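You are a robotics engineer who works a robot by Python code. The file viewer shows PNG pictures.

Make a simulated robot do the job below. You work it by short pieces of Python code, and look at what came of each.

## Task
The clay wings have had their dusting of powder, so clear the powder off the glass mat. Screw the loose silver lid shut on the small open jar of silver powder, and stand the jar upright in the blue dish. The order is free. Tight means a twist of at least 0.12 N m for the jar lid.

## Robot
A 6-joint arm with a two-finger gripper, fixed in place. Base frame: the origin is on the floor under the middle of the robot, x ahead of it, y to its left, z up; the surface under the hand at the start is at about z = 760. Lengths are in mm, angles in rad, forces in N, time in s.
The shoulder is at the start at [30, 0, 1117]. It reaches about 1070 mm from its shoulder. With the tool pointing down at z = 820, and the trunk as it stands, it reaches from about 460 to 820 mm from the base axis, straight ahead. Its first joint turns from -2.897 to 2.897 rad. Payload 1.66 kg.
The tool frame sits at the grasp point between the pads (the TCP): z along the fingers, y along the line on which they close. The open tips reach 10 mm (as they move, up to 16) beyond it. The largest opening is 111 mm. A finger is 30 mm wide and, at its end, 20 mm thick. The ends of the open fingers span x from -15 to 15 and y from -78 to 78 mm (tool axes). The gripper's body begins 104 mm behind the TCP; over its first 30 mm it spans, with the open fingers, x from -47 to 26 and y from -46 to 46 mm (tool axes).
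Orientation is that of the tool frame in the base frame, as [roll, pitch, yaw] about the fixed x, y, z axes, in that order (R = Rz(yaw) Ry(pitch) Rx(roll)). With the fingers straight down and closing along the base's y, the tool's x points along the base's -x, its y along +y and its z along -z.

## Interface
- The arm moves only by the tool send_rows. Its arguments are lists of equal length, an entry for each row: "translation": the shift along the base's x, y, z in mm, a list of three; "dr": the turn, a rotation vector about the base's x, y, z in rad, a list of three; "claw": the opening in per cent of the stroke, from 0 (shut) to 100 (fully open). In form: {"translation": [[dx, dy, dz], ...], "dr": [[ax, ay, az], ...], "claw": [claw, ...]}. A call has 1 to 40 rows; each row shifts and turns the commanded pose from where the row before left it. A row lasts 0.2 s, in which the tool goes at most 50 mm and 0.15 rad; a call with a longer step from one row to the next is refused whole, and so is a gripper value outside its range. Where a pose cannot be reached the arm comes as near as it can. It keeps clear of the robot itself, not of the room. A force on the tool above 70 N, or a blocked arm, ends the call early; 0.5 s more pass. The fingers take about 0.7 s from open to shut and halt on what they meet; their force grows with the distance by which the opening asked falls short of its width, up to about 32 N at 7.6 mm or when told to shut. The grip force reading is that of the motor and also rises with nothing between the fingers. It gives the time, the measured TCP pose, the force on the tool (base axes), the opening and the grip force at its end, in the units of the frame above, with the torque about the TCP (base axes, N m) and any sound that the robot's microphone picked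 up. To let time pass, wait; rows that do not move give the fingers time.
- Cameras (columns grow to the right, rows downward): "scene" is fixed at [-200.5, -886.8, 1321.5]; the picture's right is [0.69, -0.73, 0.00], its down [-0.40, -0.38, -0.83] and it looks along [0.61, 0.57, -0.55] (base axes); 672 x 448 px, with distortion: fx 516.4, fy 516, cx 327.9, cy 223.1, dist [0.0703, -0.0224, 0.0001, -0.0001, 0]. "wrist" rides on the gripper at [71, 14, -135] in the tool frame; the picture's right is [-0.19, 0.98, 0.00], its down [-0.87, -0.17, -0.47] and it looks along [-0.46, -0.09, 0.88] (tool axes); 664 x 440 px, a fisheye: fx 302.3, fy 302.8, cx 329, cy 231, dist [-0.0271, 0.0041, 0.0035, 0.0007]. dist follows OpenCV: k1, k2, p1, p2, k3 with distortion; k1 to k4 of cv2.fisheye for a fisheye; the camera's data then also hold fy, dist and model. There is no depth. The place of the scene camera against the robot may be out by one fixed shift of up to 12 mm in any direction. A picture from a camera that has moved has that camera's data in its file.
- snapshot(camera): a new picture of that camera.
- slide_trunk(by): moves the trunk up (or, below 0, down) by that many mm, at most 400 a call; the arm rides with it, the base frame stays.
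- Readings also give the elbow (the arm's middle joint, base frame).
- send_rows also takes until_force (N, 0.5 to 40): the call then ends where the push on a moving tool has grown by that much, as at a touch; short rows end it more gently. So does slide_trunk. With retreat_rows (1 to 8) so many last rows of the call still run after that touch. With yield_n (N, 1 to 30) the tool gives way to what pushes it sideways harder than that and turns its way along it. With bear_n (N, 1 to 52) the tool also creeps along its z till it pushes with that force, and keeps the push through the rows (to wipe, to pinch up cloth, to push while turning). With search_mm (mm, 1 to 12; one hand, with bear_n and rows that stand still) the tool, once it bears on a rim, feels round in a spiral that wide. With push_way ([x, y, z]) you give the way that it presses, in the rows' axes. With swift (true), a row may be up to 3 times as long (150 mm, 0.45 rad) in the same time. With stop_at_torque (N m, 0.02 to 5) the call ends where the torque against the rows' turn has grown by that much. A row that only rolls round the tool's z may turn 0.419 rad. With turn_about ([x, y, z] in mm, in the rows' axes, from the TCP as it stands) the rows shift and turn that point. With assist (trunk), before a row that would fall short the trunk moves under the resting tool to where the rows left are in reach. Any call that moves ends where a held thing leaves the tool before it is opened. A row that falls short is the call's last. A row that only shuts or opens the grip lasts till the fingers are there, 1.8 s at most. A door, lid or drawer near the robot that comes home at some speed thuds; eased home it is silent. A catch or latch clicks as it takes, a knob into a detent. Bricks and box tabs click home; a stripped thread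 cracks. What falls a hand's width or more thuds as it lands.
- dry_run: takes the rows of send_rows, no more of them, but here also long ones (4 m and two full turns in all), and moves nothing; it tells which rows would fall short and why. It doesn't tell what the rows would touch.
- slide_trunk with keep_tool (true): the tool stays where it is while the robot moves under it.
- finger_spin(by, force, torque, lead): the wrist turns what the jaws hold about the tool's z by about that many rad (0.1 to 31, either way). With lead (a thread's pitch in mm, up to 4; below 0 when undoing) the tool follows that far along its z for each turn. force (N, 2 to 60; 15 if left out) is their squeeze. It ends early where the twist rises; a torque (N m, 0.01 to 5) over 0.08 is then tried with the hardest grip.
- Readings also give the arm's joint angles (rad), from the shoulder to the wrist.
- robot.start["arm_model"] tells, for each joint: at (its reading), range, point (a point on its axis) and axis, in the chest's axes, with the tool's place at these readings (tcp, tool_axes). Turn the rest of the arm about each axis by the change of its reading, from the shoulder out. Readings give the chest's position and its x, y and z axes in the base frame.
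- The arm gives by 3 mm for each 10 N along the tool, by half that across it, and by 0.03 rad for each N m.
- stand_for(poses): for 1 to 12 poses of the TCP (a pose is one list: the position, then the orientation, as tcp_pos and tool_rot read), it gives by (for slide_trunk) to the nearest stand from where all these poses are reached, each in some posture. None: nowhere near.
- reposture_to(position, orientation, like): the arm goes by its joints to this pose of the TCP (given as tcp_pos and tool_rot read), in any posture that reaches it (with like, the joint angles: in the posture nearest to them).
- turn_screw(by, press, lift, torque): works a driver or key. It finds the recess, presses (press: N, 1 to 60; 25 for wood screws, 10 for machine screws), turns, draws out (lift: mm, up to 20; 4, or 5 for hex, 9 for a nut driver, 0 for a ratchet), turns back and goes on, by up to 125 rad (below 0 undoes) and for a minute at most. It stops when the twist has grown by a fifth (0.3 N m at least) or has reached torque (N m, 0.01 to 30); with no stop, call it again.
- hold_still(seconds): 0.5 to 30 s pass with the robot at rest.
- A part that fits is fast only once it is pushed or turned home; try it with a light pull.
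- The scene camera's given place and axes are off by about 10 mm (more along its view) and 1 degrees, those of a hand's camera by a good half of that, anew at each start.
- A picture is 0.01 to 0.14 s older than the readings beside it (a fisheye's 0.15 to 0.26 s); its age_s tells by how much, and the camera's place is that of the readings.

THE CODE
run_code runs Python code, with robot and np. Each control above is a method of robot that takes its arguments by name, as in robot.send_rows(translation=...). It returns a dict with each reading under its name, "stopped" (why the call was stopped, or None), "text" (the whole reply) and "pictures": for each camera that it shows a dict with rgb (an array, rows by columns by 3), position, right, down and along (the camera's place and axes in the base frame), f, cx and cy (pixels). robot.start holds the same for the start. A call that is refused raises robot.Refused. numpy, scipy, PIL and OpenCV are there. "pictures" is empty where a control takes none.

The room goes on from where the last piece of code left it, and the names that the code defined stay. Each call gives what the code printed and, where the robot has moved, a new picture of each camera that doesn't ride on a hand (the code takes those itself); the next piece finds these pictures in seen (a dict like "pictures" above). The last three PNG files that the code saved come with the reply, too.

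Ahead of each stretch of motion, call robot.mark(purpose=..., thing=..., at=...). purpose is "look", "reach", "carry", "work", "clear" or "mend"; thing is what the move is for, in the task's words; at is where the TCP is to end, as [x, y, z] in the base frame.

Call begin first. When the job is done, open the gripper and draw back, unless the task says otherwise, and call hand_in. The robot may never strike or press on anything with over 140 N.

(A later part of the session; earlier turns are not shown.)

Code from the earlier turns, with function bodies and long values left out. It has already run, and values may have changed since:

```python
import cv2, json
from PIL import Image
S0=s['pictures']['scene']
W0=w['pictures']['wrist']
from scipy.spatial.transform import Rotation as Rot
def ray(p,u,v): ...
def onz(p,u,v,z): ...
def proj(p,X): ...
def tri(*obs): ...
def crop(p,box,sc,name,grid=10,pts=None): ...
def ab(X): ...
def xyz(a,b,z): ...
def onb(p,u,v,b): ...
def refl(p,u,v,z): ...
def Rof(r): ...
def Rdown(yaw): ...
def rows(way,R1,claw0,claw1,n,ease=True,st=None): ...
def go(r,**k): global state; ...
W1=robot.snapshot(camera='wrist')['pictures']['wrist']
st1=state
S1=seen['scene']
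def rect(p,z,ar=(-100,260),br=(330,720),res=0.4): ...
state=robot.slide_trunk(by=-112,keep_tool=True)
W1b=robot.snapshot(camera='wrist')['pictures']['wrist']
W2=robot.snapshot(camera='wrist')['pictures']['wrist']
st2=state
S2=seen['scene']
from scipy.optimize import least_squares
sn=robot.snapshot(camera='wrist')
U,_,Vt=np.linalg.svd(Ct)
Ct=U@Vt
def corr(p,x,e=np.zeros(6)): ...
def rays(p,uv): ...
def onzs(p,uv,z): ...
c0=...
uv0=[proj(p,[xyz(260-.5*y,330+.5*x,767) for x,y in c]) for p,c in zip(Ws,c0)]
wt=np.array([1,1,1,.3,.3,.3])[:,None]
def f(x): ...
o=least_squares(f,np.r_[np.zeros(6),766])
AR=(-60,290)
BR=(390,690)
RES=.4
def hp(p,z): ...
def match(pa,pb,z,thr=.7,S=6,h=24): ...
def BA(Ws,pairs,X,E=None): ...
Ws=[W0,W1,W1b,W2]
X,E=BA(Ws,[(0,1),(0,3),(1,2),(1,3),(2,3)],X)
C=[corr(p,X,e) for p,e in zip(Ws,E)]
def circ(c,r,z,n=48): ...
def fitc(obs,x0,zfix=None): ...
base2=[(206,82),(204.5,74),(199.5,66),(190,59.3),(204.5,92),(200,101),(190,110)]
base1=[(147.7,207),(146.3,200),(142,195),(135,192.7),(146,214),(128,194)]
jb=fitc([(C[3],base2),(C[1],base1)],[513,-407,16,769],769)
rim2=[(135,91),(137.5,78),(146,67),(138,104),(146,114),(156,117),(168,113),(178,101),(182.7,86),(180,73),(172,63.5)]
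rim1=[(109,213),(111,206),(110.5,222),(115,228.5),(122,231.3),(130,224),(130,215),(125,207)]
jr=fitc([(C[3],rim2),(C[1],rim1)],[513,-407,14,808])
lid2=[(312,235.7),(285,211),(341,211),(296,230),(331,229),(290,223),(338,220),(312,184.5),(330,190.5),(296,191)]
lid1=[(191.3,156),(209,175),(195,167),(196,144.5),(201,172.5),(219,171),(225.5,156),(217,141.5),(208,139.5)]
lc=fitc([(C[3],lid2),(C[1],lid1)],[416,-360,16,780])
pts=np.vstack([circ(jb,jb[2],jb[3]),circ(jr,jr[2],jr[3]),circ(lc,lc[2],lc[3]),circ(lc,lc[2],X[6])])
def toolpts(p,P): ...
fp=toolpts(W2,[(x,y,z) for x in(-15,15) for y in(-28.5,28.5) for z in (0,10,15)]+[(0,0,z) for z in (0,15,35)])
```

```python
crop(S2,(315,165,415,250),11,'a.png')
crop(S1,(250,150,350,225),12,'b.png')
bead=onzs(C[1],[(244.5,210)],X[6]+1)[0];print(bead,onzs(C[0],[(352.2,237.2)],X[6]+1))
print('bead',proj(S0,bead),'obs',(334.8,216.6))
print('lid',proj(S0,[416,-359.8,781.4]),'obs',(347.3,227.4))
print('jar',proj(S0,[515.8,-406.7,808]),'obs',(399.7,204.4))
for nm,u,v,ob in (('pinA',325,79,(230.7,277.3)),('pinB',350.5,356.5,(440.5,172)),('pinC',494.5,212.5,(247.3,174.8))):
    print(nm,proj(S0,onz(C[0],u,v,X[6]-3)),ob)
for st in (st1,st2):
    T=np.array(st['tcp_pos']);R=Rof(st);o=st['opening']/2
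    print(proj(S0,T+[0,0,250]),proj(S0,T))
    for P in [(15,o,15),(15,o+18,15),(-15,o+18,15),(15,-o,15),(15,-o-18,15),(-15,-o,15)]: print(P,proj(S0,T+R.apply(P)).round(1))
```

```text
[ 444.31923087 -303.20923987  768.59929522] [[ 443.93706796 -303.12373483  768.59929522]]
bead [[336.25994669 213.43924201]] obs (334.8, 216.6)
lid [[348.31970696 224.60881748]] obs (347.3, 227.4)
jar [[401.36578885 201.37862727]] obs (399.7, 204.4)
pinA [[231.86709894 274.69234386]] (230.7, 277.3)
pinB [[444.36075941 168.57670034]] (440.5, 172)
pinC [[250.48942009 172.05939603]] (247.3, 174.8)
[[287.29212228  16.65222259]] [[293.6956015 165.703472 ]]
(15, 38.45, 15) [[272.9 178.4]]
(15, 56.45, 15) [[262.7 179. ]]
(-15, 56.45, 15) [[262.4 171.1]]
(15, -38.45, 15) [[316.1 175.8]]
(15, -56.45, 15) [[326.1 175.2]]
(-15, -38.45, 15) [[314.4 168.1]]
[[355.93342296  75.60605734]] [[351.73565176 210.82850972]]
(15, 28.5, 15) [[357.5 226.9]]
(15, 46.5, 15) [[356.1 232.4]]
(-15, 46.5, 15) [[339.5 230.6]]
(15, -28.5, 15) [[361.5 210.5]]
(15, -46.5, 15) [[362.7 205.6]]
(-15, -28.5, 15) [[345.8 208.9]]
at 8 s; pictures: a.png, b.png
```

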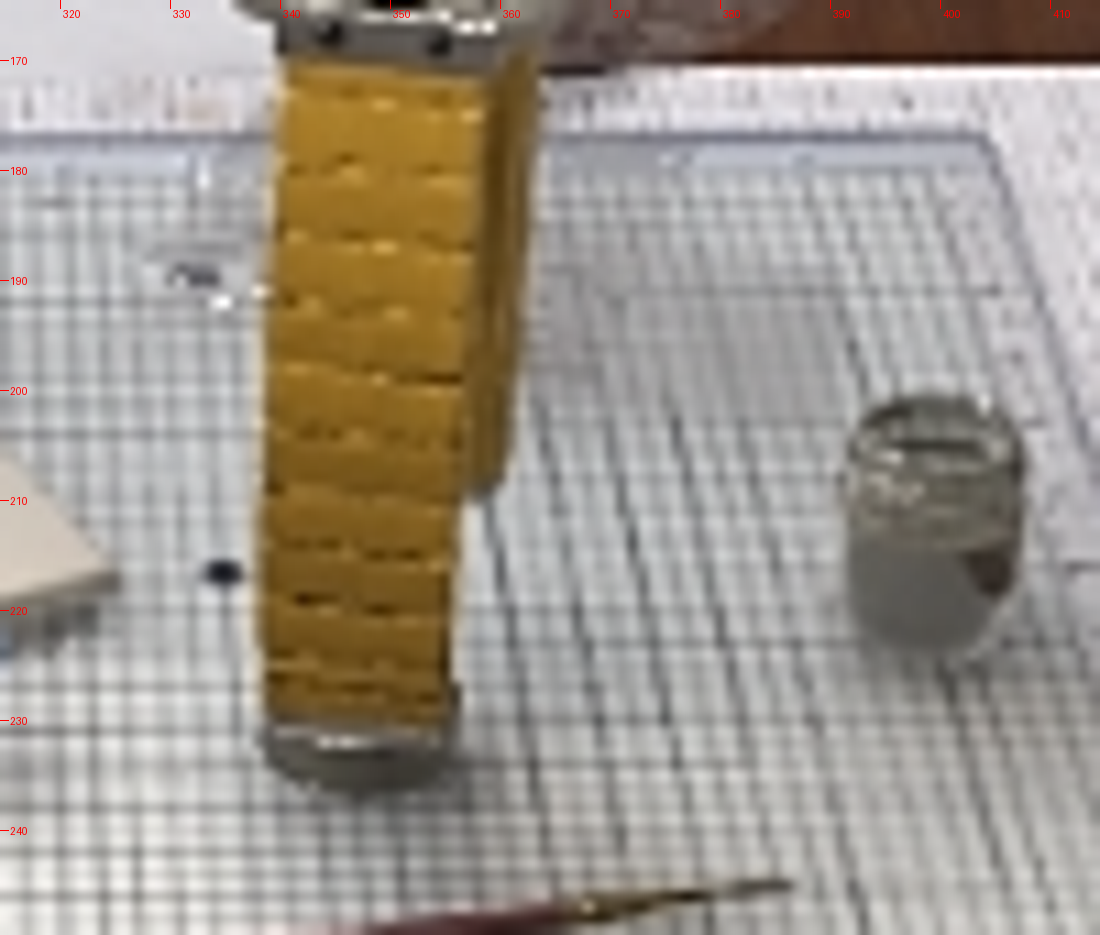

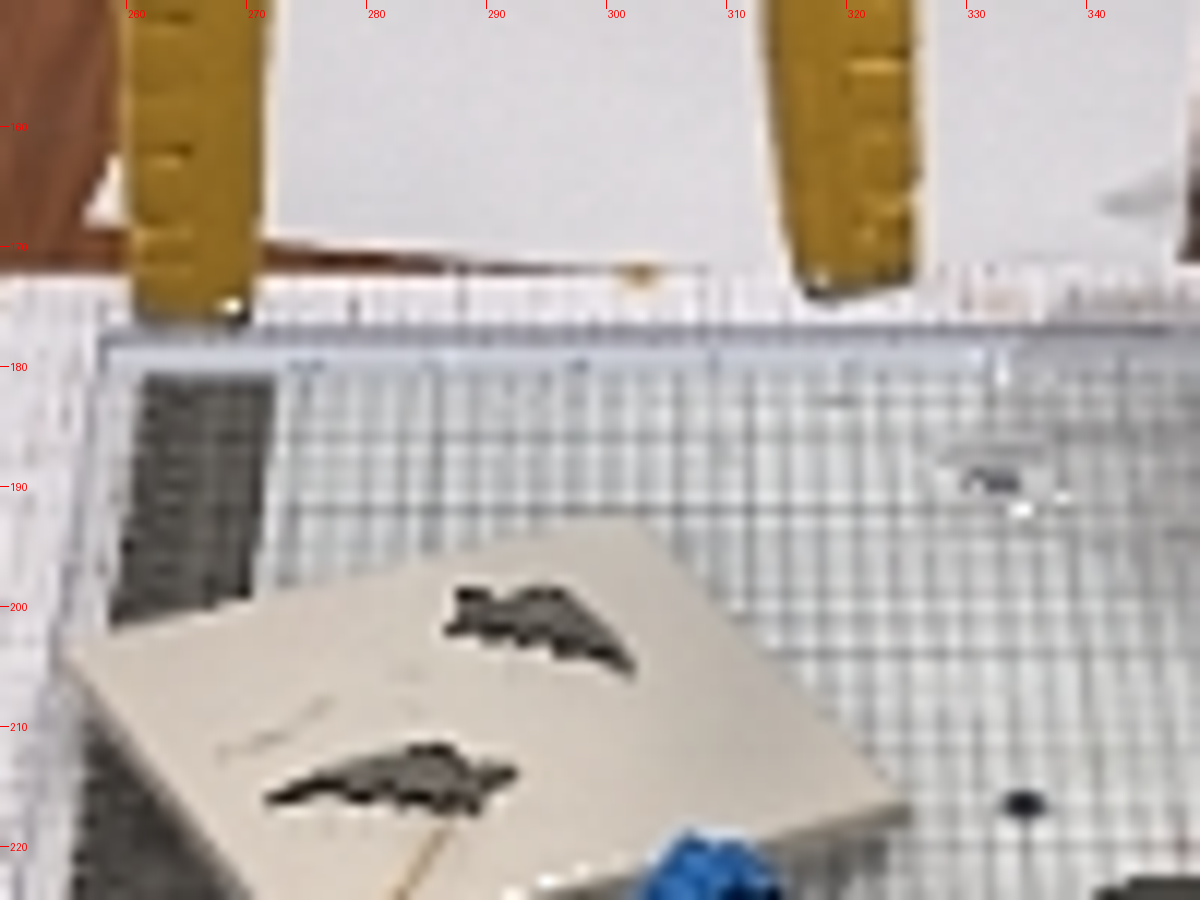

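```python
def toolcam(x):
    q=dict(W2);q['position']=np.array([71,13.7,-135.])+x[:3];M=Ct.T@Rot.from_rotvec(x[3:6]).as_matrix();q['right'],q['down'],q['along']=M.T;return q
TC=toolcam(X)
for z in (5,8):
    print(z,onzs(TC,[(246,207.5),(257.5,215),(262,230),(268,251),(380,185.5),(371,194),(373,215),(376.5,236)],z).round(1))
for nm,c in (('lid',lc),('jar',jr)):
    P=onzs(TC,proj(C[3],[c[0],c[1],c[3]]),TC['position'][2]+C[3]['position'][2]-c[3])[0];print(nm,P,Rof(st2).apply(P))
def rtool(p,z,res=.15,R=(-75,75),Rx=(-45,45)):
    xx,yy=np.meshgrid(np.arange(Rx[1],Rx[0],-res),np.arange(R[0],R[1],res),indexing='ij')
    uv=proj(TC,np.c_[xx.ravel(),yy.ravel(),np.full(xx.size,z)]).reshape(*xx.shape,2).astype(np.float32)
    im=cv2.remap(p['rgb'],uv[...,0],uv[...,1],cv2.INTER_CUBIC)
    for y in range(-70,71,10):
        for x in range(-40,41,5):
            cv2.circle(im,(int(round((y-R[0])/res)),int(round((Rx[1]-x)/res))),2 if x==0 or y==0 else 1,(255,0,0),-1)
    return im
Image.fromarray(np.vstack([rtool(W2,7,Rx=(-30,30)),rtool(W1,6,Rx=(-30,30)),rtool(W0,3,Rx=(-30,30))])).save('a.png')
```

```text
5 [[ 15.5 -32.    5. ]
 [ 10.2 -27.1   5. ]
 [  1.4 -27.2   5. ]
 [-11.6 -27.7   5. ]
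 [ 14.5  36.3   5. ]
 [ 10.8  31.4   5. ]
 [ -0.7  30.9   5. ]
 [-13.1  31.4   5. ]]
8 [[ 14.4 -33.1   8. ]
 [  9.  -28.2   8. ]
 [  0.  -28.3   8. ]
 [-13.3 -28.7   8. ]
 [ 13.4  36.7   8. ]
 [  9.6  31.6   8. ]
 [ -2.1  31.2   8. ]
 [-14.8  31.6   8. ]]
lid [-4.71986346 -2.45931033 32.12119711] [ -0.65794369   5.34484769 -32.1106888 ]
jar [ 88.38057089 -61.54358683   5.8062253 ] [ 99.59009081 -40.90904899  -6.38076526]
at 8 s; pictures: a.png
```

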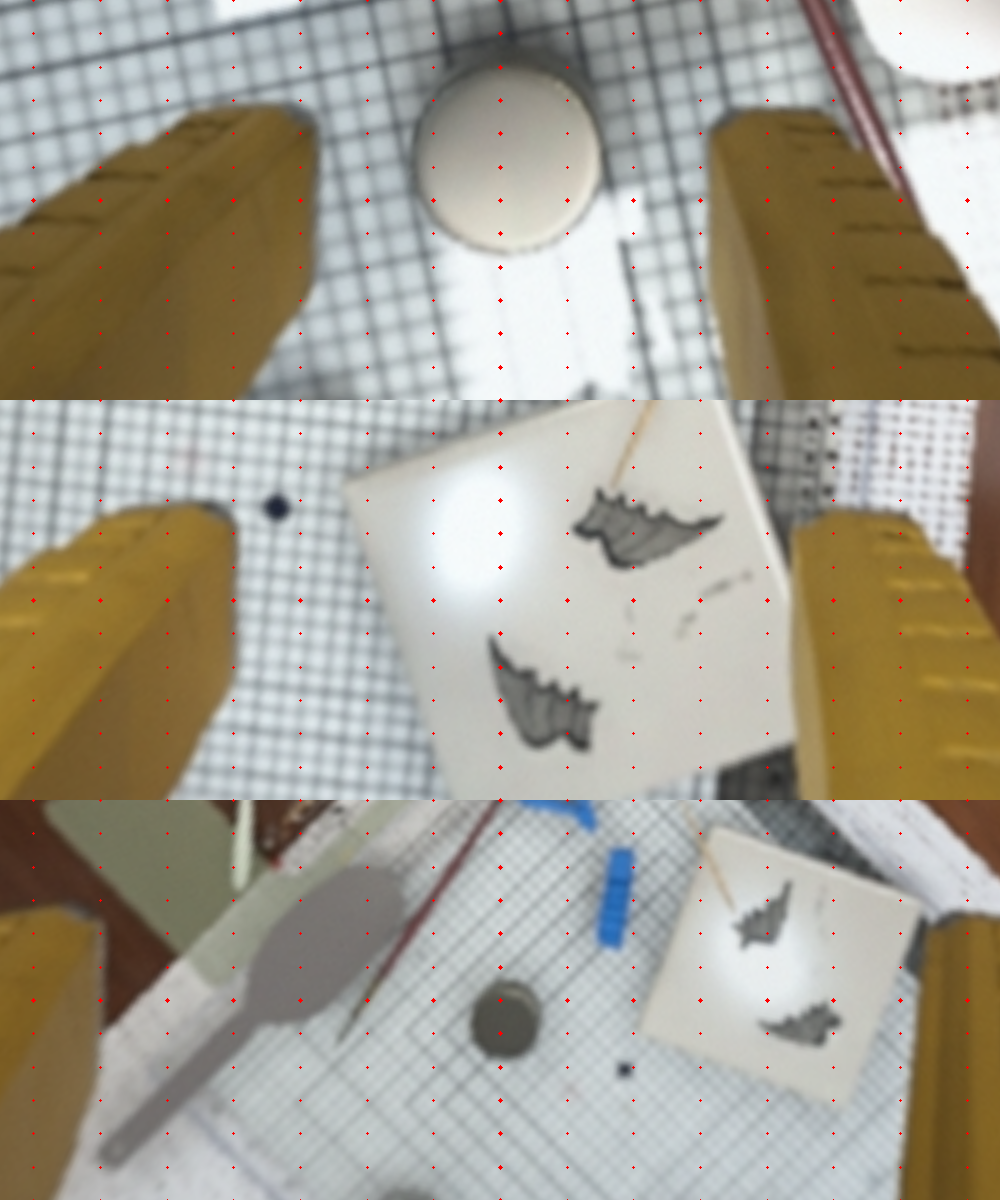

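```python
g=np.array(state['tcp_pos'])+[0.8,6.1,-37]
robot.mark(purpose='reach',thing='loose silver lid',at=g.tolist())
go(rows([g],None,50,41,8),until_force=3)
W3=robot.snapshot(camera='wrist')['pictures']['wrist'];st3=state
crop(W3,(200,160,430,290),6,'c.png')
Ws=[W0,W1,W1b,W2,W3]
X,E=BA(Ws,[(0,1),(0,3),(1,2),(1,3),(2,3),(3,4),(1,4)],X,E)
C=[corr(p,X,e) for p,e in zip(Ws,E)];TC=toolcam(X)
zl=TC['position'][2]+C[4]['position'][2]-(X[6]+13.8);print('lid top in tool z',zl)
Image.fromarray(np.vstack([rtool(W3,zl,Rx=(-30,30)),rtool(W3,7,Rx=(-30,30))])).save('a.png')
```

```text
time_s: 10.1
tcp_pos: [414.4, -362.3, 782.7]
tool_rot: [3.141, 0.001, -0.999]
wrist_force: [1.4, 0.0, 1.1]
torque: [-0.01, -0.01, -0.01]
opening: 45.8
gripper_force: 1.5
joint angles: [0.754, 0.63, 0.0, 2.494, -0.002, 1.574, -2.897]
elbow: [191.5, -152.7, 1308.3]
joints allow a turn about the tool's z of: [5.76, 0.0]
trunk travel left (down, up): [-4.0, 586.0]
chest position: [-0.3, -0.3, 1005.1]
chest axes: [[1.0, 0.0, 0.0], [0.0, 1.0, 0.0], [0.0, 0.0, 1.0]]
stopped in row 8: the force on the tool changed by as much as was asked; the commanded pose now lies on the row's line, as far along as the tool got
[245, 101, 323, 106, 106, 235, 91] rms 0.739208329368027
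[ -4.8763   6.4504   1.9135   0.0049   0.005   -0.006  767.7717]
[0.6811 0.866  3.7184 0.0006 0.0027 0.005  3.7147]
[[ 0.5014  0.7335 -0.8644 -0.0006 -0.0002  0.0006]
 [-0.7512 -0.9004  0.4312 -0.      0.0007  0.0003]
 [ 0.447  -0.3751  0.2968 -0.0008 -0.0004  0.0006]
 [-0.2338 -0.2047 -0.2547  0.0012  0.0015 -0.0039]
 [-0.0354  0.8394  0.1763 -0.0013 -0.0001  0.0001]]
lid top in tool z 1.7342600953553529
at 10 s; pictures: scene, c.png, a.png
```

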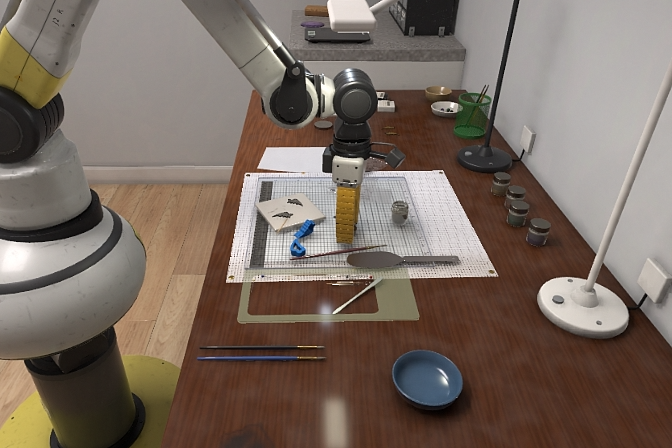

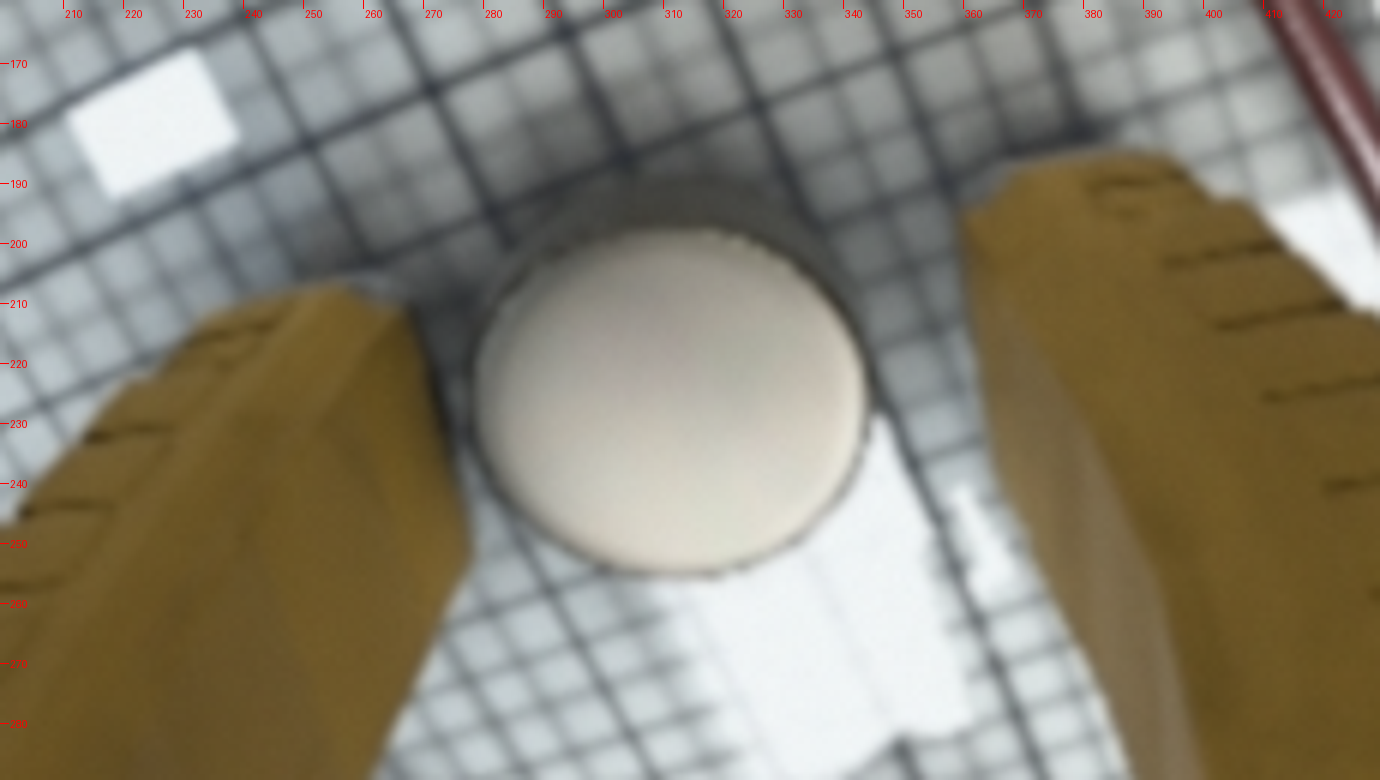

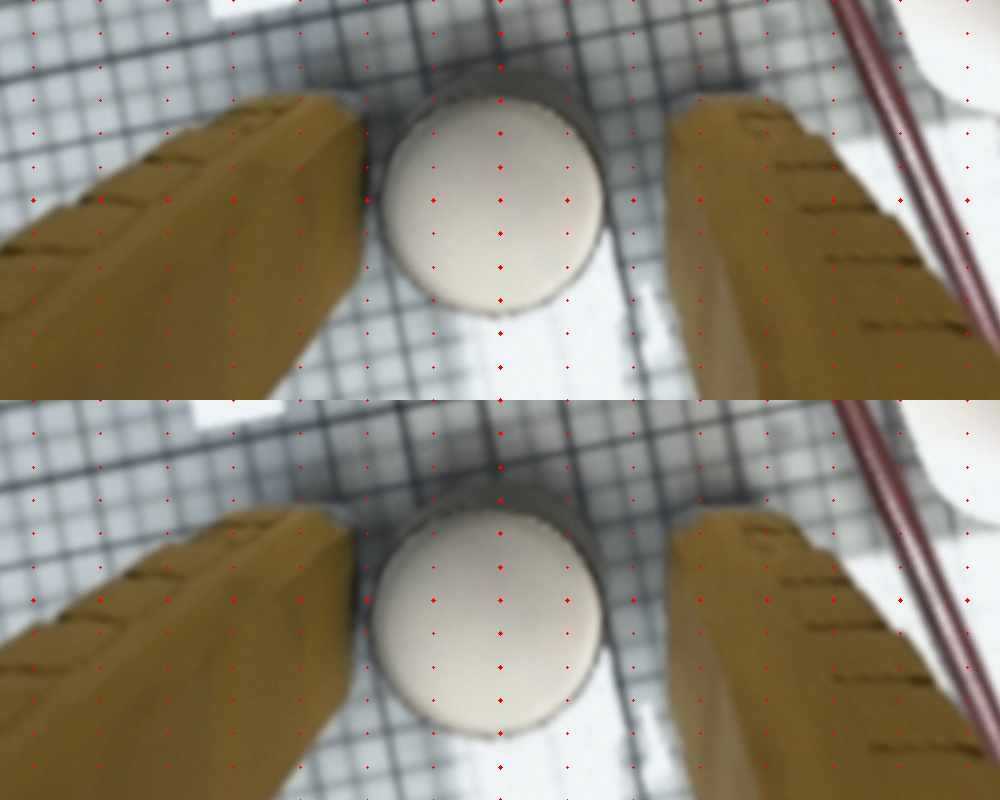

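```python
S3=seen['scene']
T=np.array(st3['tcp_pos']);R=Rof(st3);o=st3['opening']/2
pp=proj(S0,T+R.apply([(15,o+18,15),(-15,o+18,15),(15,-o,15)]))+[-1.2,3]
print(pp)
crop(S3,(320,200,380,260),16,'a.png',pts=pp)
q=dict(W3);q['rgb']=(255*(W3['rgb']/255.)**.6).astype(np.uint8)
crop(q,(225,180,300,270),12,'b.png');crop(q,(340,165,415,255),12,'c.png')
print(toolpts(W3,[(0,0,0)]),toolpts(W2,[(0,0,0)]))
```

```text
[[352.17783592 247.75995882]
 [335.97395528 245.9969738 ]
 [356.86118253 228.67018354]]
[[ 415.33745354 -361.64023768  783.28392828]] [[ 416.76897135 -365.68705326  814.10648966]]
at 10 s; pictures: a.png, b.png, c.png
```

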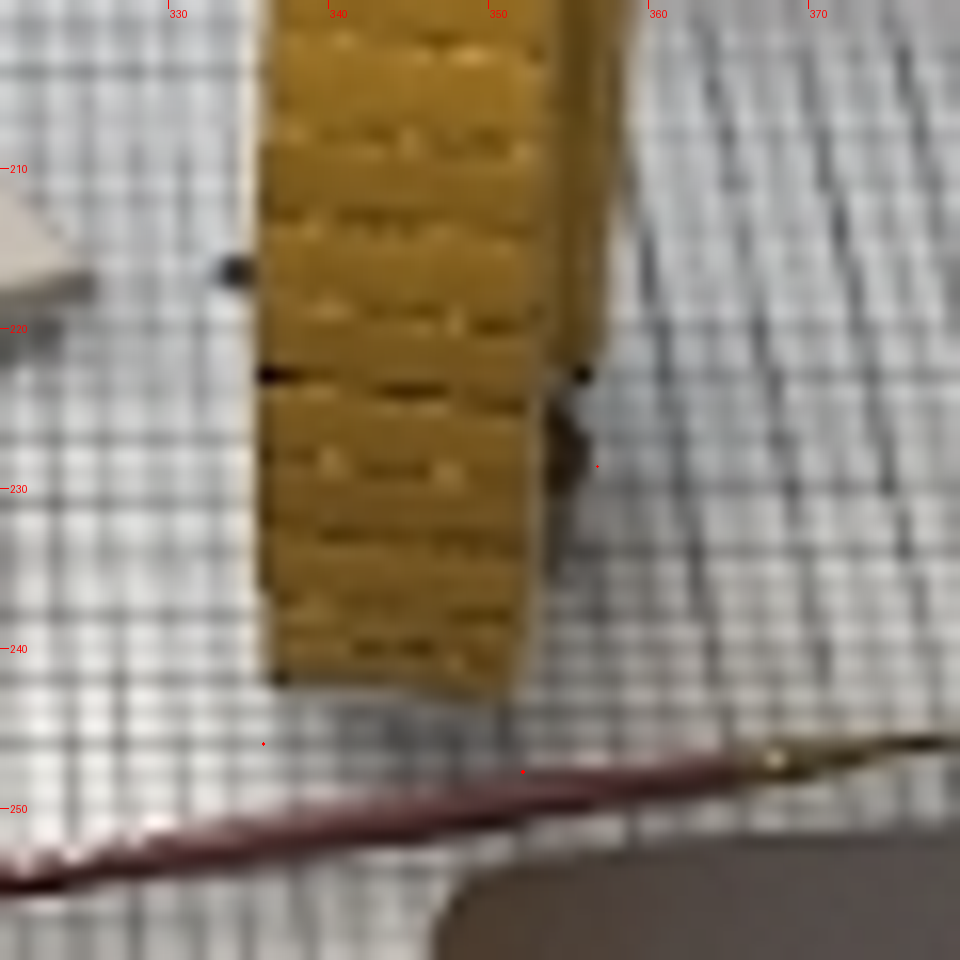

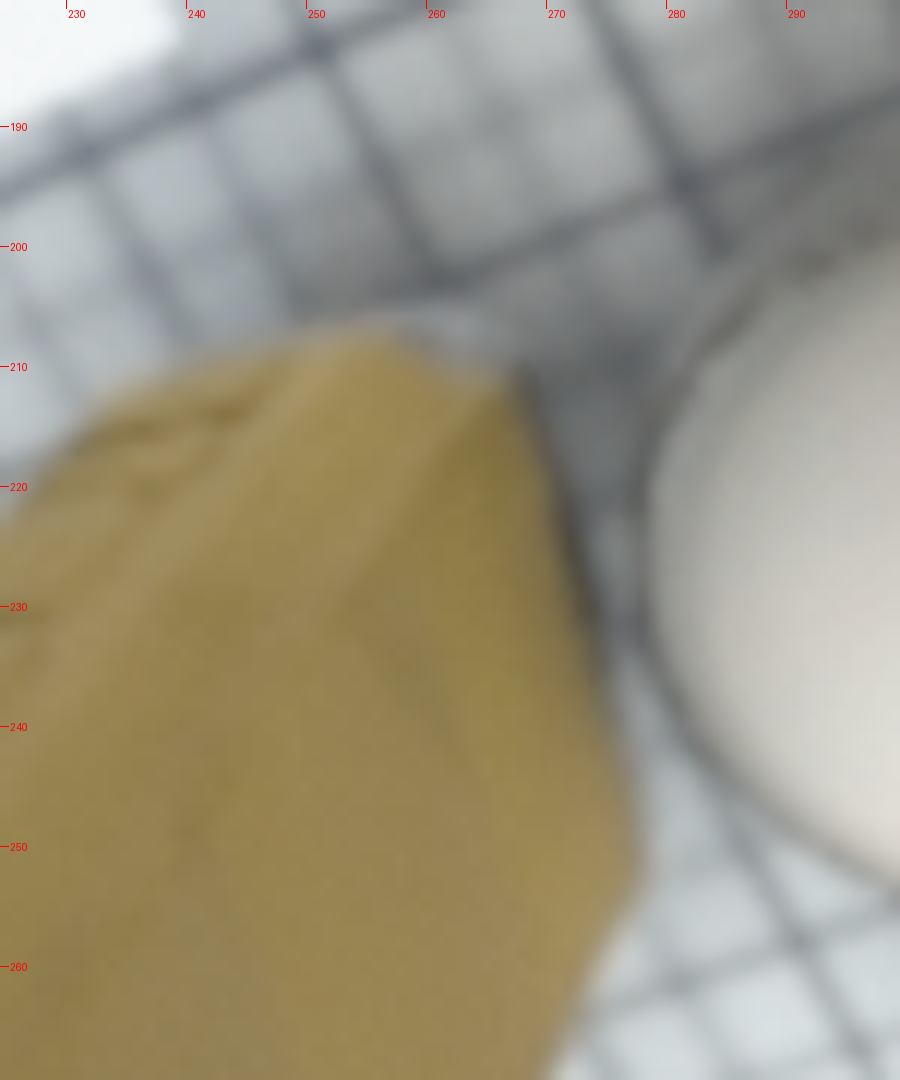

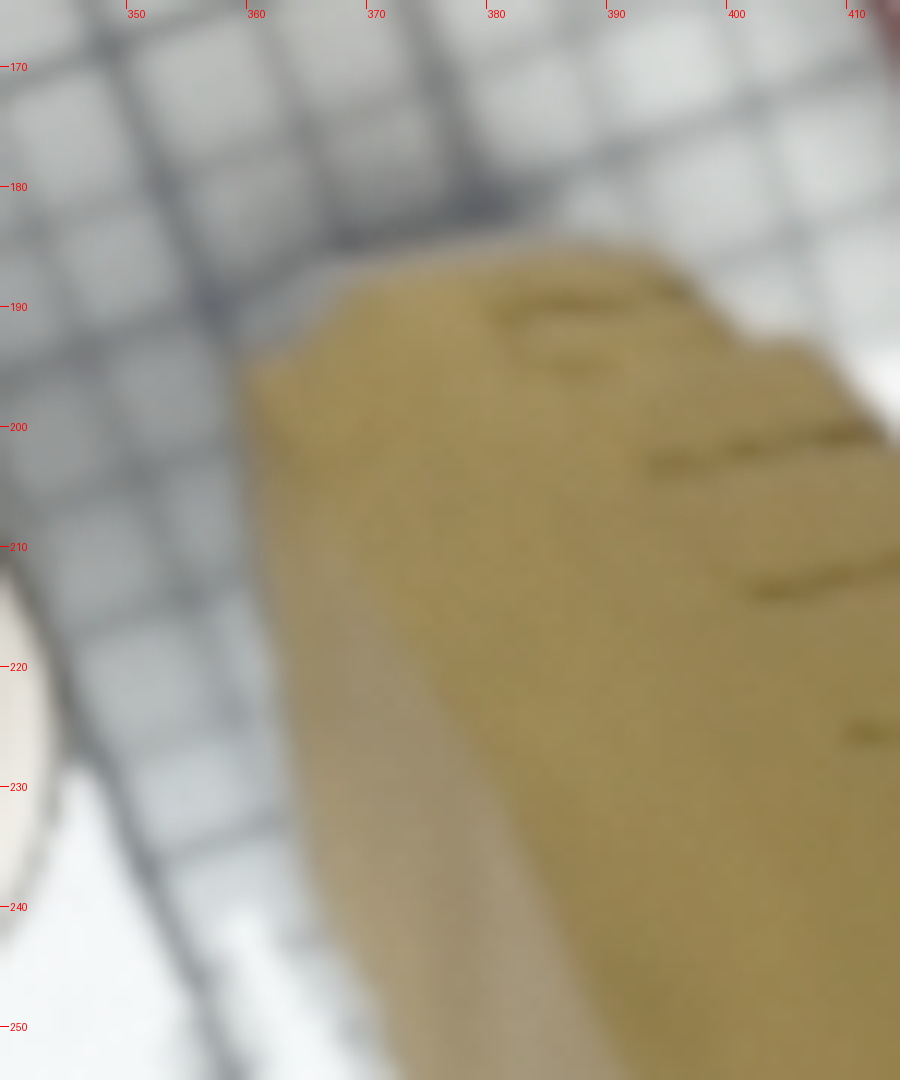

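```python
go(dict(translation=[[0.7,0.6,-2],[0.6,0.6,-1.7],[0.3,0.3,-1.3]],dr=[[0,0,0]]*3,claw=[41]*3),until_force=6)
W4=robot.snapshot(camera='wrist')['pictures']['wrist'];st4=state
Ws=[W0,W1,W1b,W2,W3,W4];pairs=[(0,1),(0,3),(1,2),(1,3),(2,3),(3,4),(1,4),(4,5),(3,5)]
X,E=BA(Ws,pairs,X,E)
C=[corr(p,X,e) for p,e in zip(Ws,E)];TC=toolcam(X)
zl=TC['position'][2]+C[5]['position'][2]-(X[6]+13.8);print('lid top in tool z',zl,toolpts(W4,[(0,0,0)]))
Image.fromarray(np.vstack([rtool(W4,zl,Rx=(-30,30)),rtool(W4,7,Rx=(-30,30))])).save('a.png')
```

```text
time_s: 11.1
tcp_pos: [414.8, -362.3, 782.7]
tool_rot: [3.139, 0.001, -0.999]
wrist_force: [0.0, -0.7, 0.7]
torque: [0.04, -0.05, -0.03]
opening: 45.8
gripper_force: 1.8
joint angles: [0.754, 0.63, 0.0, 2.492, -0.002, 1.574, -2.897]
elbow: [191.5, -152.7, 1308.3]
joints allow a turn about the tool's z of: [5.76, 0.0]
trunk travel left (down, up): [-4.0, 586.0]
chest position: [-0.3, -0.3, 1005.1]
chest axes: [[1.0, 0.0, 0.0], [0.0, 1.0, 0.0], [0.0, 0.0, 1.0]]
stopped in row 3: the force on the tool changed by as much as was asked; the commanded pose now lies on the row's line, as far along as the tool got
[242, 100, 323, 108, 105, 238, 93, 261, 236] rms 0.6779323729078767
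[ -5.0483   6.2286   1.9582   0.0051   0.0051  -0.0055 767.8256]
[0.6805 0.8749 3.7227 0.0006 0.0027 0.005  3.72  ]
[[ 0.63    0.8338 -1.0306 -0.0008 -0.0002  0.0006]
 [-0.8123 -1.0062  0.3788 -0.      0.0005  0.0003]
 [ 0.3796 -0.4756  0.2431 -0.0008 -0.0006  0.0006]
 [-0.2584 -0.5369 -0.2707  0.0016  0.0015 -0.004 ]
 [-0.0719  0.5207  0.1708 -0.0009 -0.0002  0.    ]
 [ 0.0574  0.5843  0.1631 -0.001   0.0004  0.0001]]
lid top in tool z 1.56969827490002 [[ 415.8068236  -361.65554884  783.18394351]]
at 11 s; pictures: scene, a.png
```

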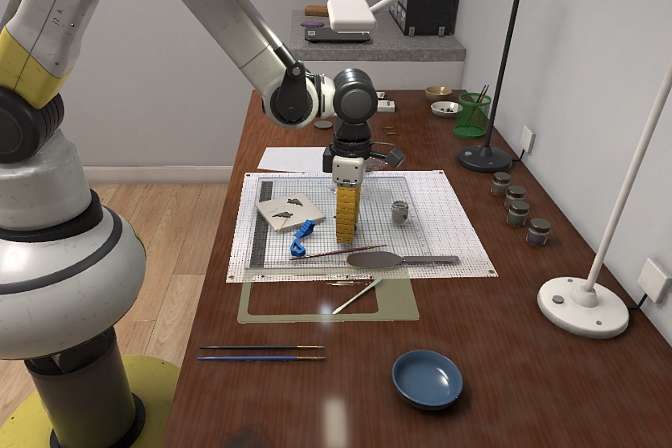

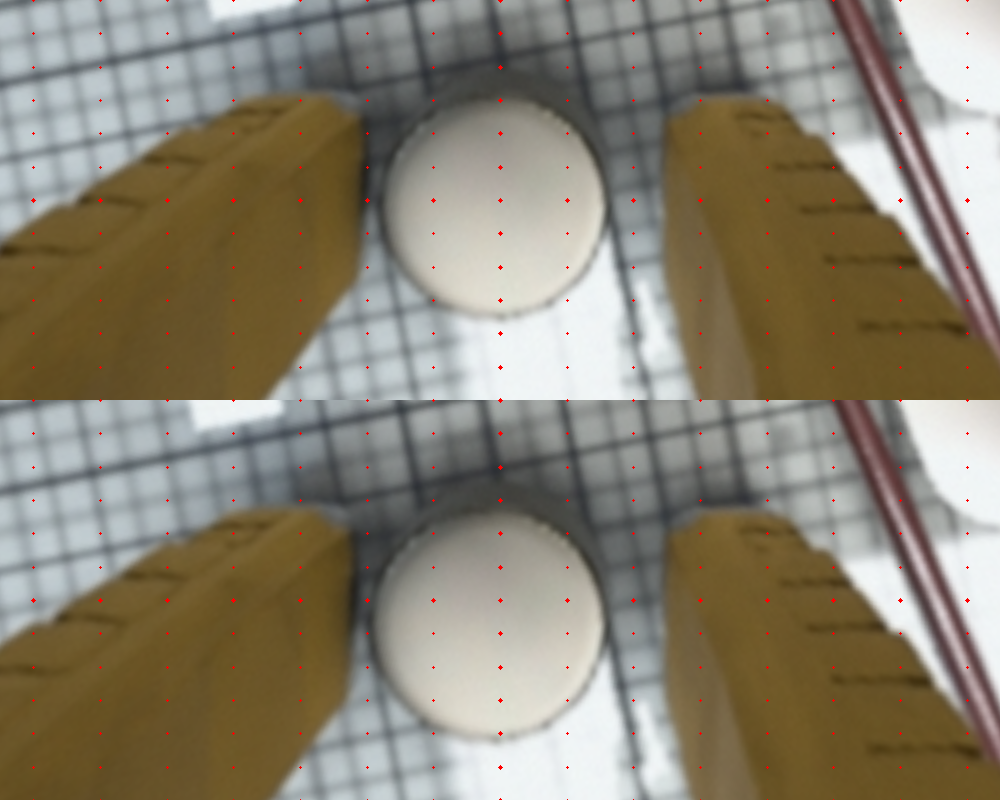

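```python
go(dict(translation=[[1.2,1.4,1.2],[0,0,0]],dr=[[0,0,0]]*2,claw=[38,0]))
W5=robot.snapshot(camera='wrist')['pictures']['wrist'];st5=state
print(toolpts(W5,[(0,0,0)]))
Image.fromarray(np.vstack([rtool(W4,2,Rx=(-30,30)),rtool(W5,2.7,Rx=(-30,30))])).save('a.png')
Image.fromarray(W5['rgb']).resize((1328,880),Image.LANCZOS).save('w.png')
```

```text
time_s: 13.0
tcp_pos: [416.8, -360.6, 787.1]
tool_rot: [3.141, -0.001, -0.998]
wrist_force: [0.0, 0.3, 6.5]
torque: [-0.02, 0.01, 0.01]
opening: 22.5
gripper_force: 32.5
joint angles: [0.749, 0.621, 0.0, 2.485, -0.003, 1.571, -2.894]
elbow: [192.5, -150.7, 1310.1]
joints allow a turn about the tool's z of: [5.76, 0.0]
trunk travel left (down, up): [-4.0, 586.0]
chest position: [-0.5, -0.1, 1005.2]
chest axes: [[1.0, 0.0, 0.0003], [0.0, 1.0, -0.0002], [-0.0003, 0.0002, 1.0]]
[[ 416.51312917 -360.39969265  787.49292982]]
at 13 s; pictures: scene, a.png, w.png
```

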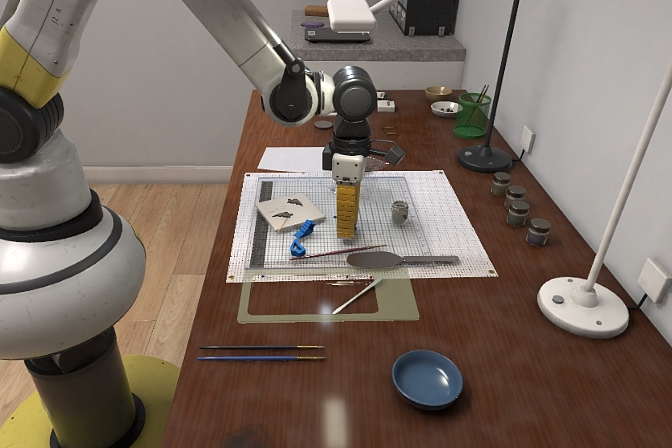

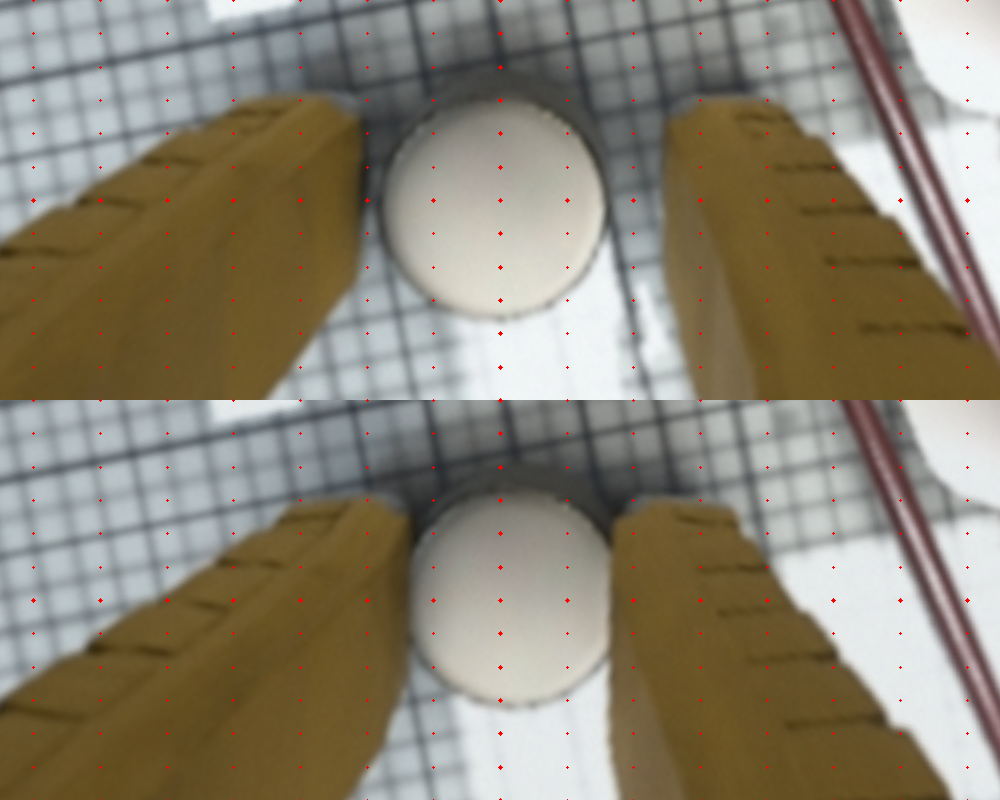

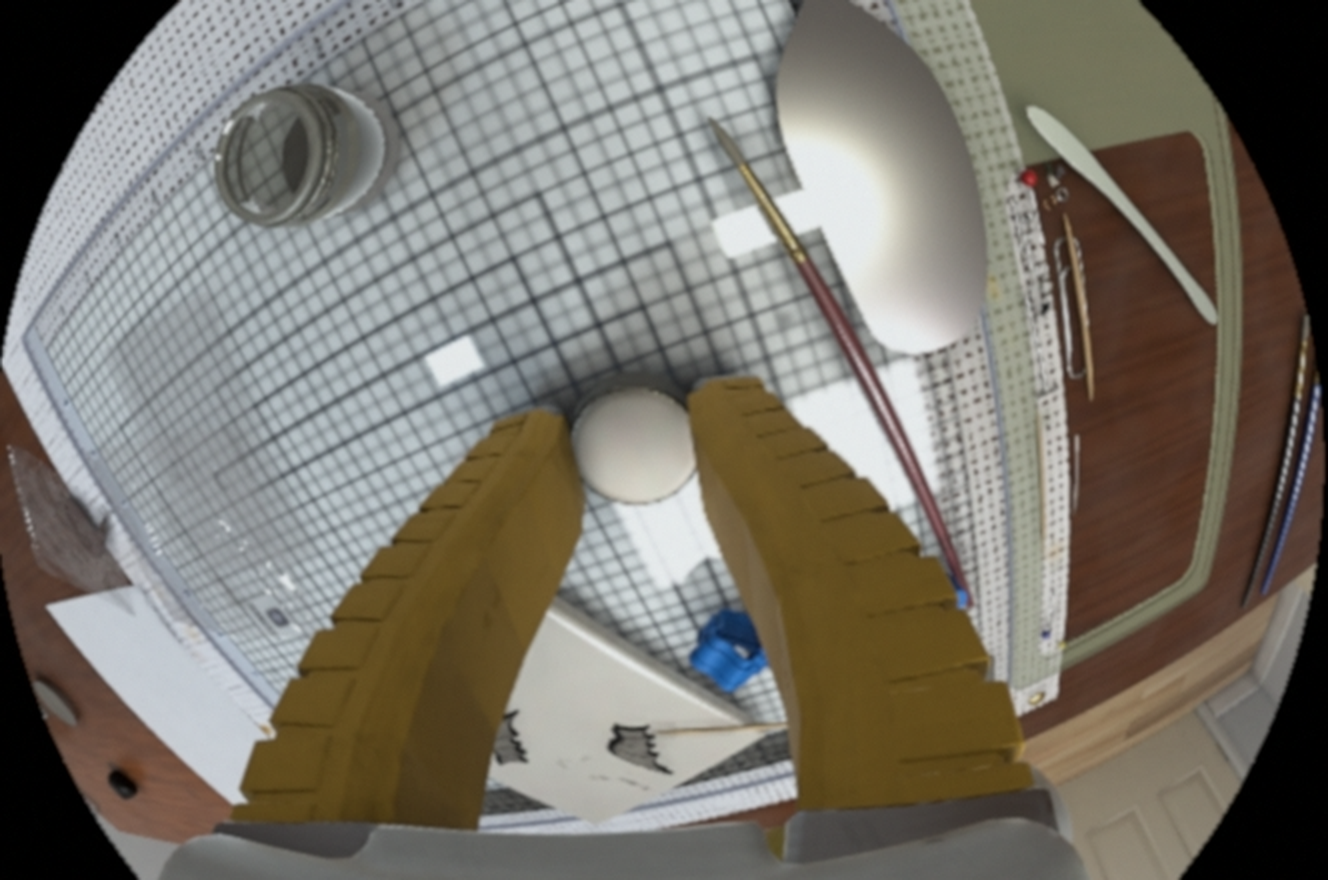

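```python
S5=seen['scene']
def cr(p,box,sc,g=1):
    a=(255*(p['rgb']/255.)**g).astype(np.uint8)
    return np.array(Image.fromarray(a).crop(box).resize(((box[2]-box[0])*sc,(box[3]-box[1])*sc),Image.BICUBIC))
def avg(cam,n=6):
    ps=[robot.snapshot(camera=cam)['pictures'][cam] for _ in range(n)]
    q=dict(ps[0]);q['rgb']=np.mean([p['rgb'] for p in ps],0).round().astype(np.uint8);return q
Image.fromarray(np.hstack([cr(p,(328,205,368,255),13,.7) for p in (S0,S3,S5)])).save('a.png')
Image.fromarray(np.vstack([cr(p,(200,170,440,290),5,.7) for p in (W4,W5)])).save('b.png')
Image.fromarray(cr(S0,(205,0,320,110),9,.8)).save('c.png')
```

```text
at 13 s; pictures: a.png, b.png, c.png
```

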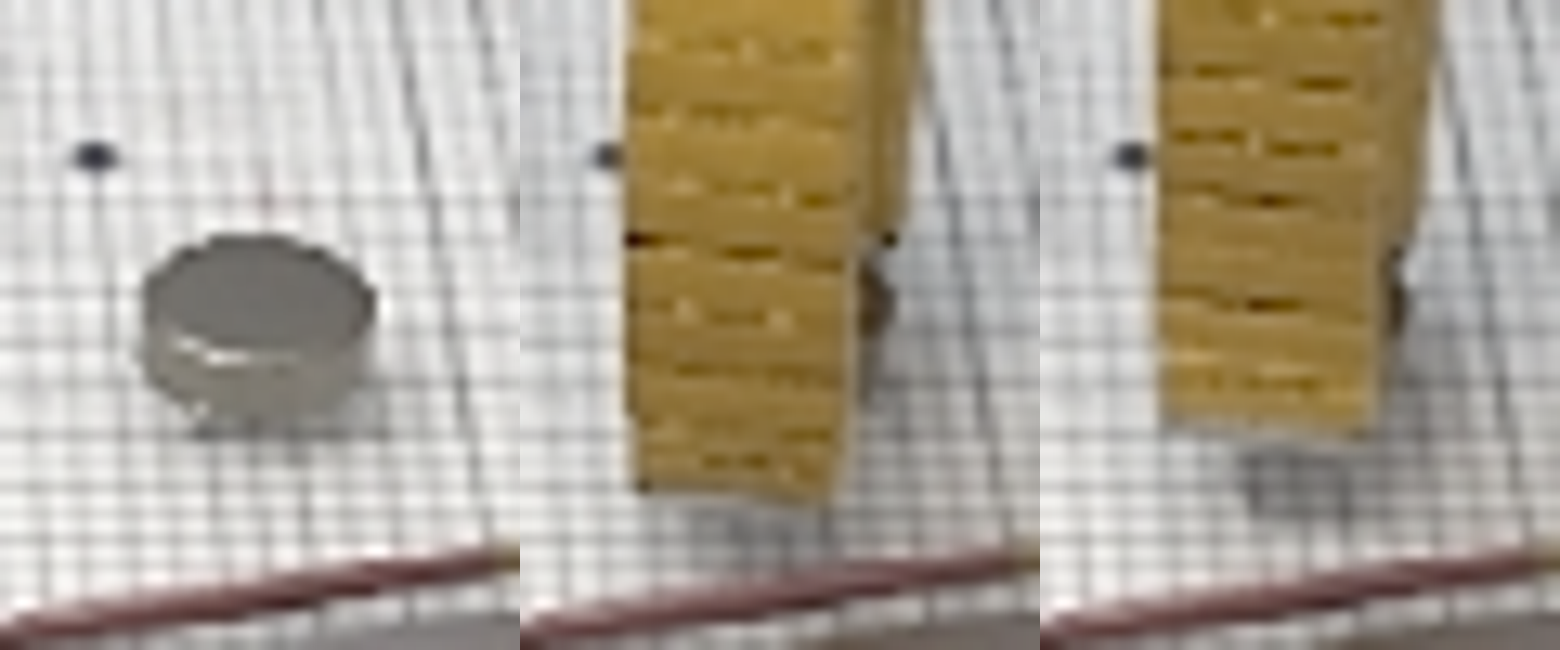

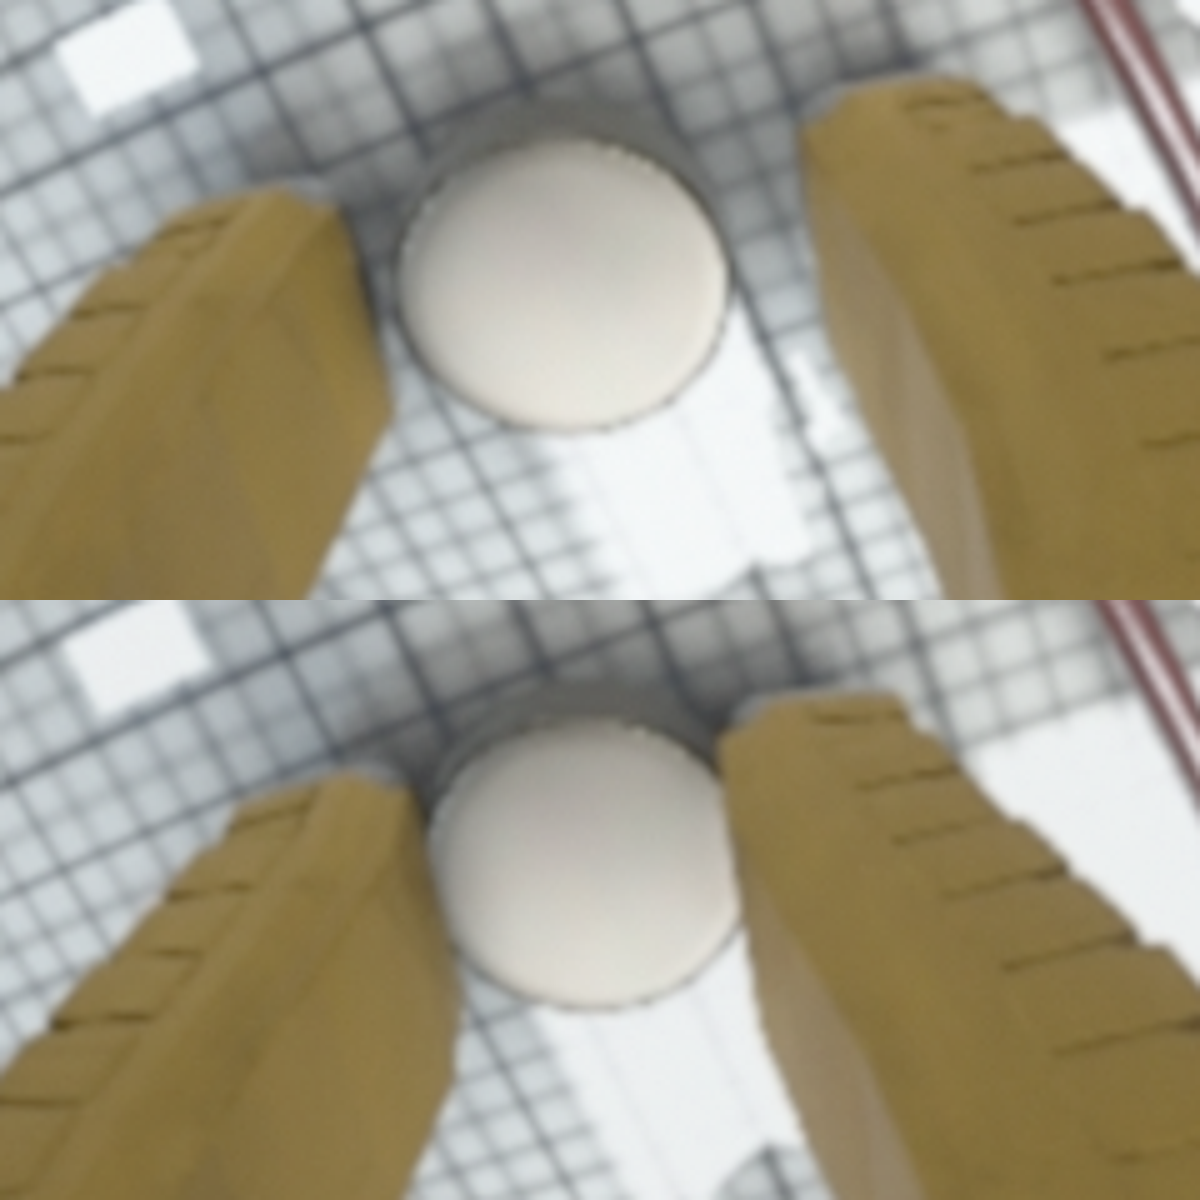

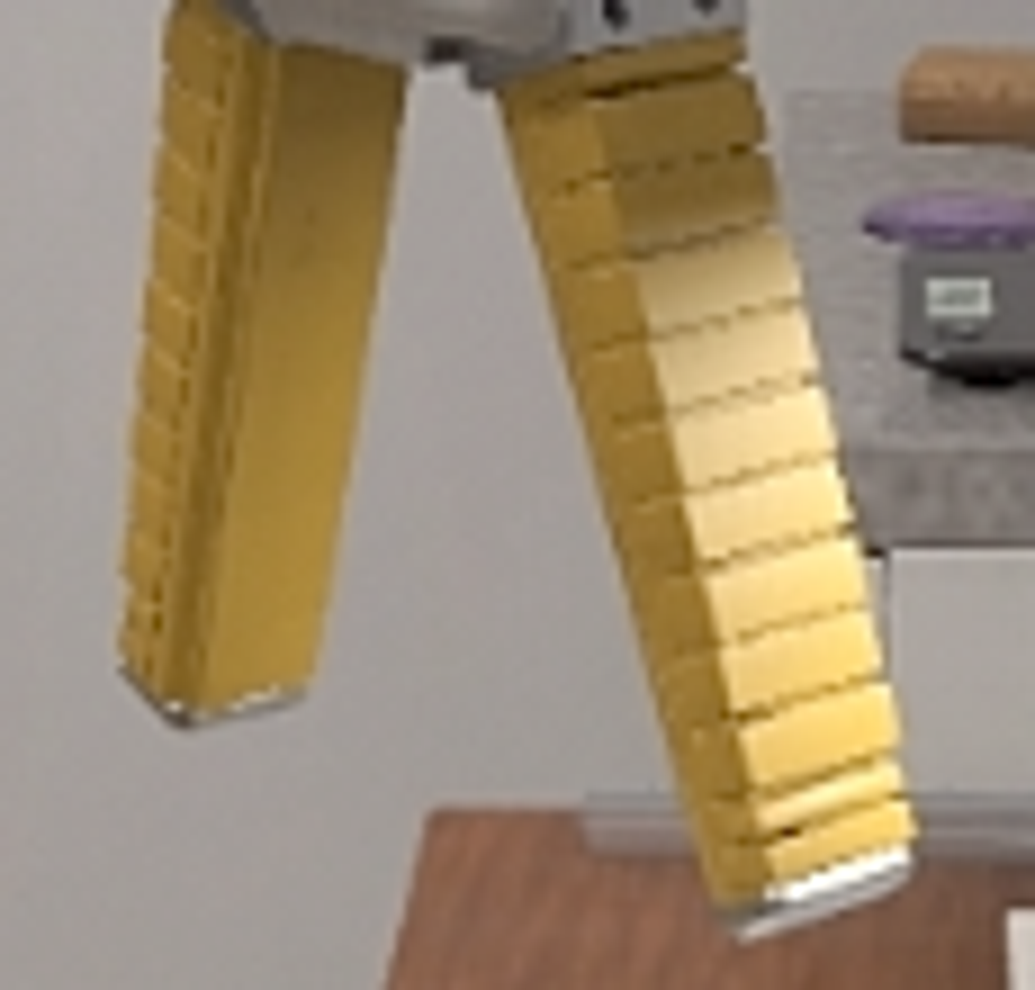

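```python
Ws=[W0,W1,W1b,W2,W3,W4,W5];pairs+= [(5,6),(3,6)]
X,E=BA(Ws,pairs,X,E)
C=[corr(p,X,e) for p,e in zip(Ws,E)];TC=toolcam(X)
def rjar(p,z,c=(516,-407),h=30,res=.12,rs=(11.5,15)):
    yy,xx=np.meshgrid(np.arange(h,-h,-res),np.arange(-h,h,res),indexing='ij')
    uv=proj(p,np.c_[xx.ravel()+c[0],yy.ravel()+c[1],np.full(xx.size,z)]).reshape(*xx.shape,2).astype(np.float32)
    im=cv2.remap(p['rgb'],uv[...,0],uv[...,1],cv2.INTER_CUBIC)
    im=np.clip((im-40.)*1.5,0,255).astype(np.uint8)
    for r in rs:
        for q in circ((0,0),r,0,24): cv2.circle(im,(int(round((q[0]+h)/res)),int(round((h-q[1])/res))),1,(255,0,0),-1)
    return im
Image.fromarray(np.vstack([np.hstack([rjar(C[i],z) for i in (1,3,6)]) for z in (809,)]+[np.hstack([rjar(C[i],781.6,c=(416,-360),rs=(16.6,)) for i in (3,5,6)])])).save('a.png')
crop(W5,(95,30,205,125),10,'b.png')
```

```text
[241, 102, 323, 108, 106, 240, 94, 262, 237, 207, 187] rms 0.657166543466693
[ -5.228    6.0495   2.2122   0.005    0.005   -0.0054 768.0747]
[0.7196 0.9072 3.7704 0.0005 0.0028 0.0052 3.7681]
[[ 0.8128  0.9143 -1.3605 -0.0008 -0.0002  0.0006]
 [-0.8924 -1.112   0.3981 -0.0001  0.0006  0.0003]
 [ 0.2965 -0.5804  0.2557 -0.0008 -0.0006  0.0006]
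 [-0.4059 -0.6778 -0.1004  0.0016  0.0014 -0.0038]
 [-0.2167  0.3743  0.3853 -0.001  -0.0003  0.0001]
 [-0.0903  0.4341  0.3736 -0.001   0.0003  0.0003]
 [ 0.4739  0.381  -0.5802  0.0002  0.0002 -0.0003]]
at 13 s; pictures: a.png, b.png
```

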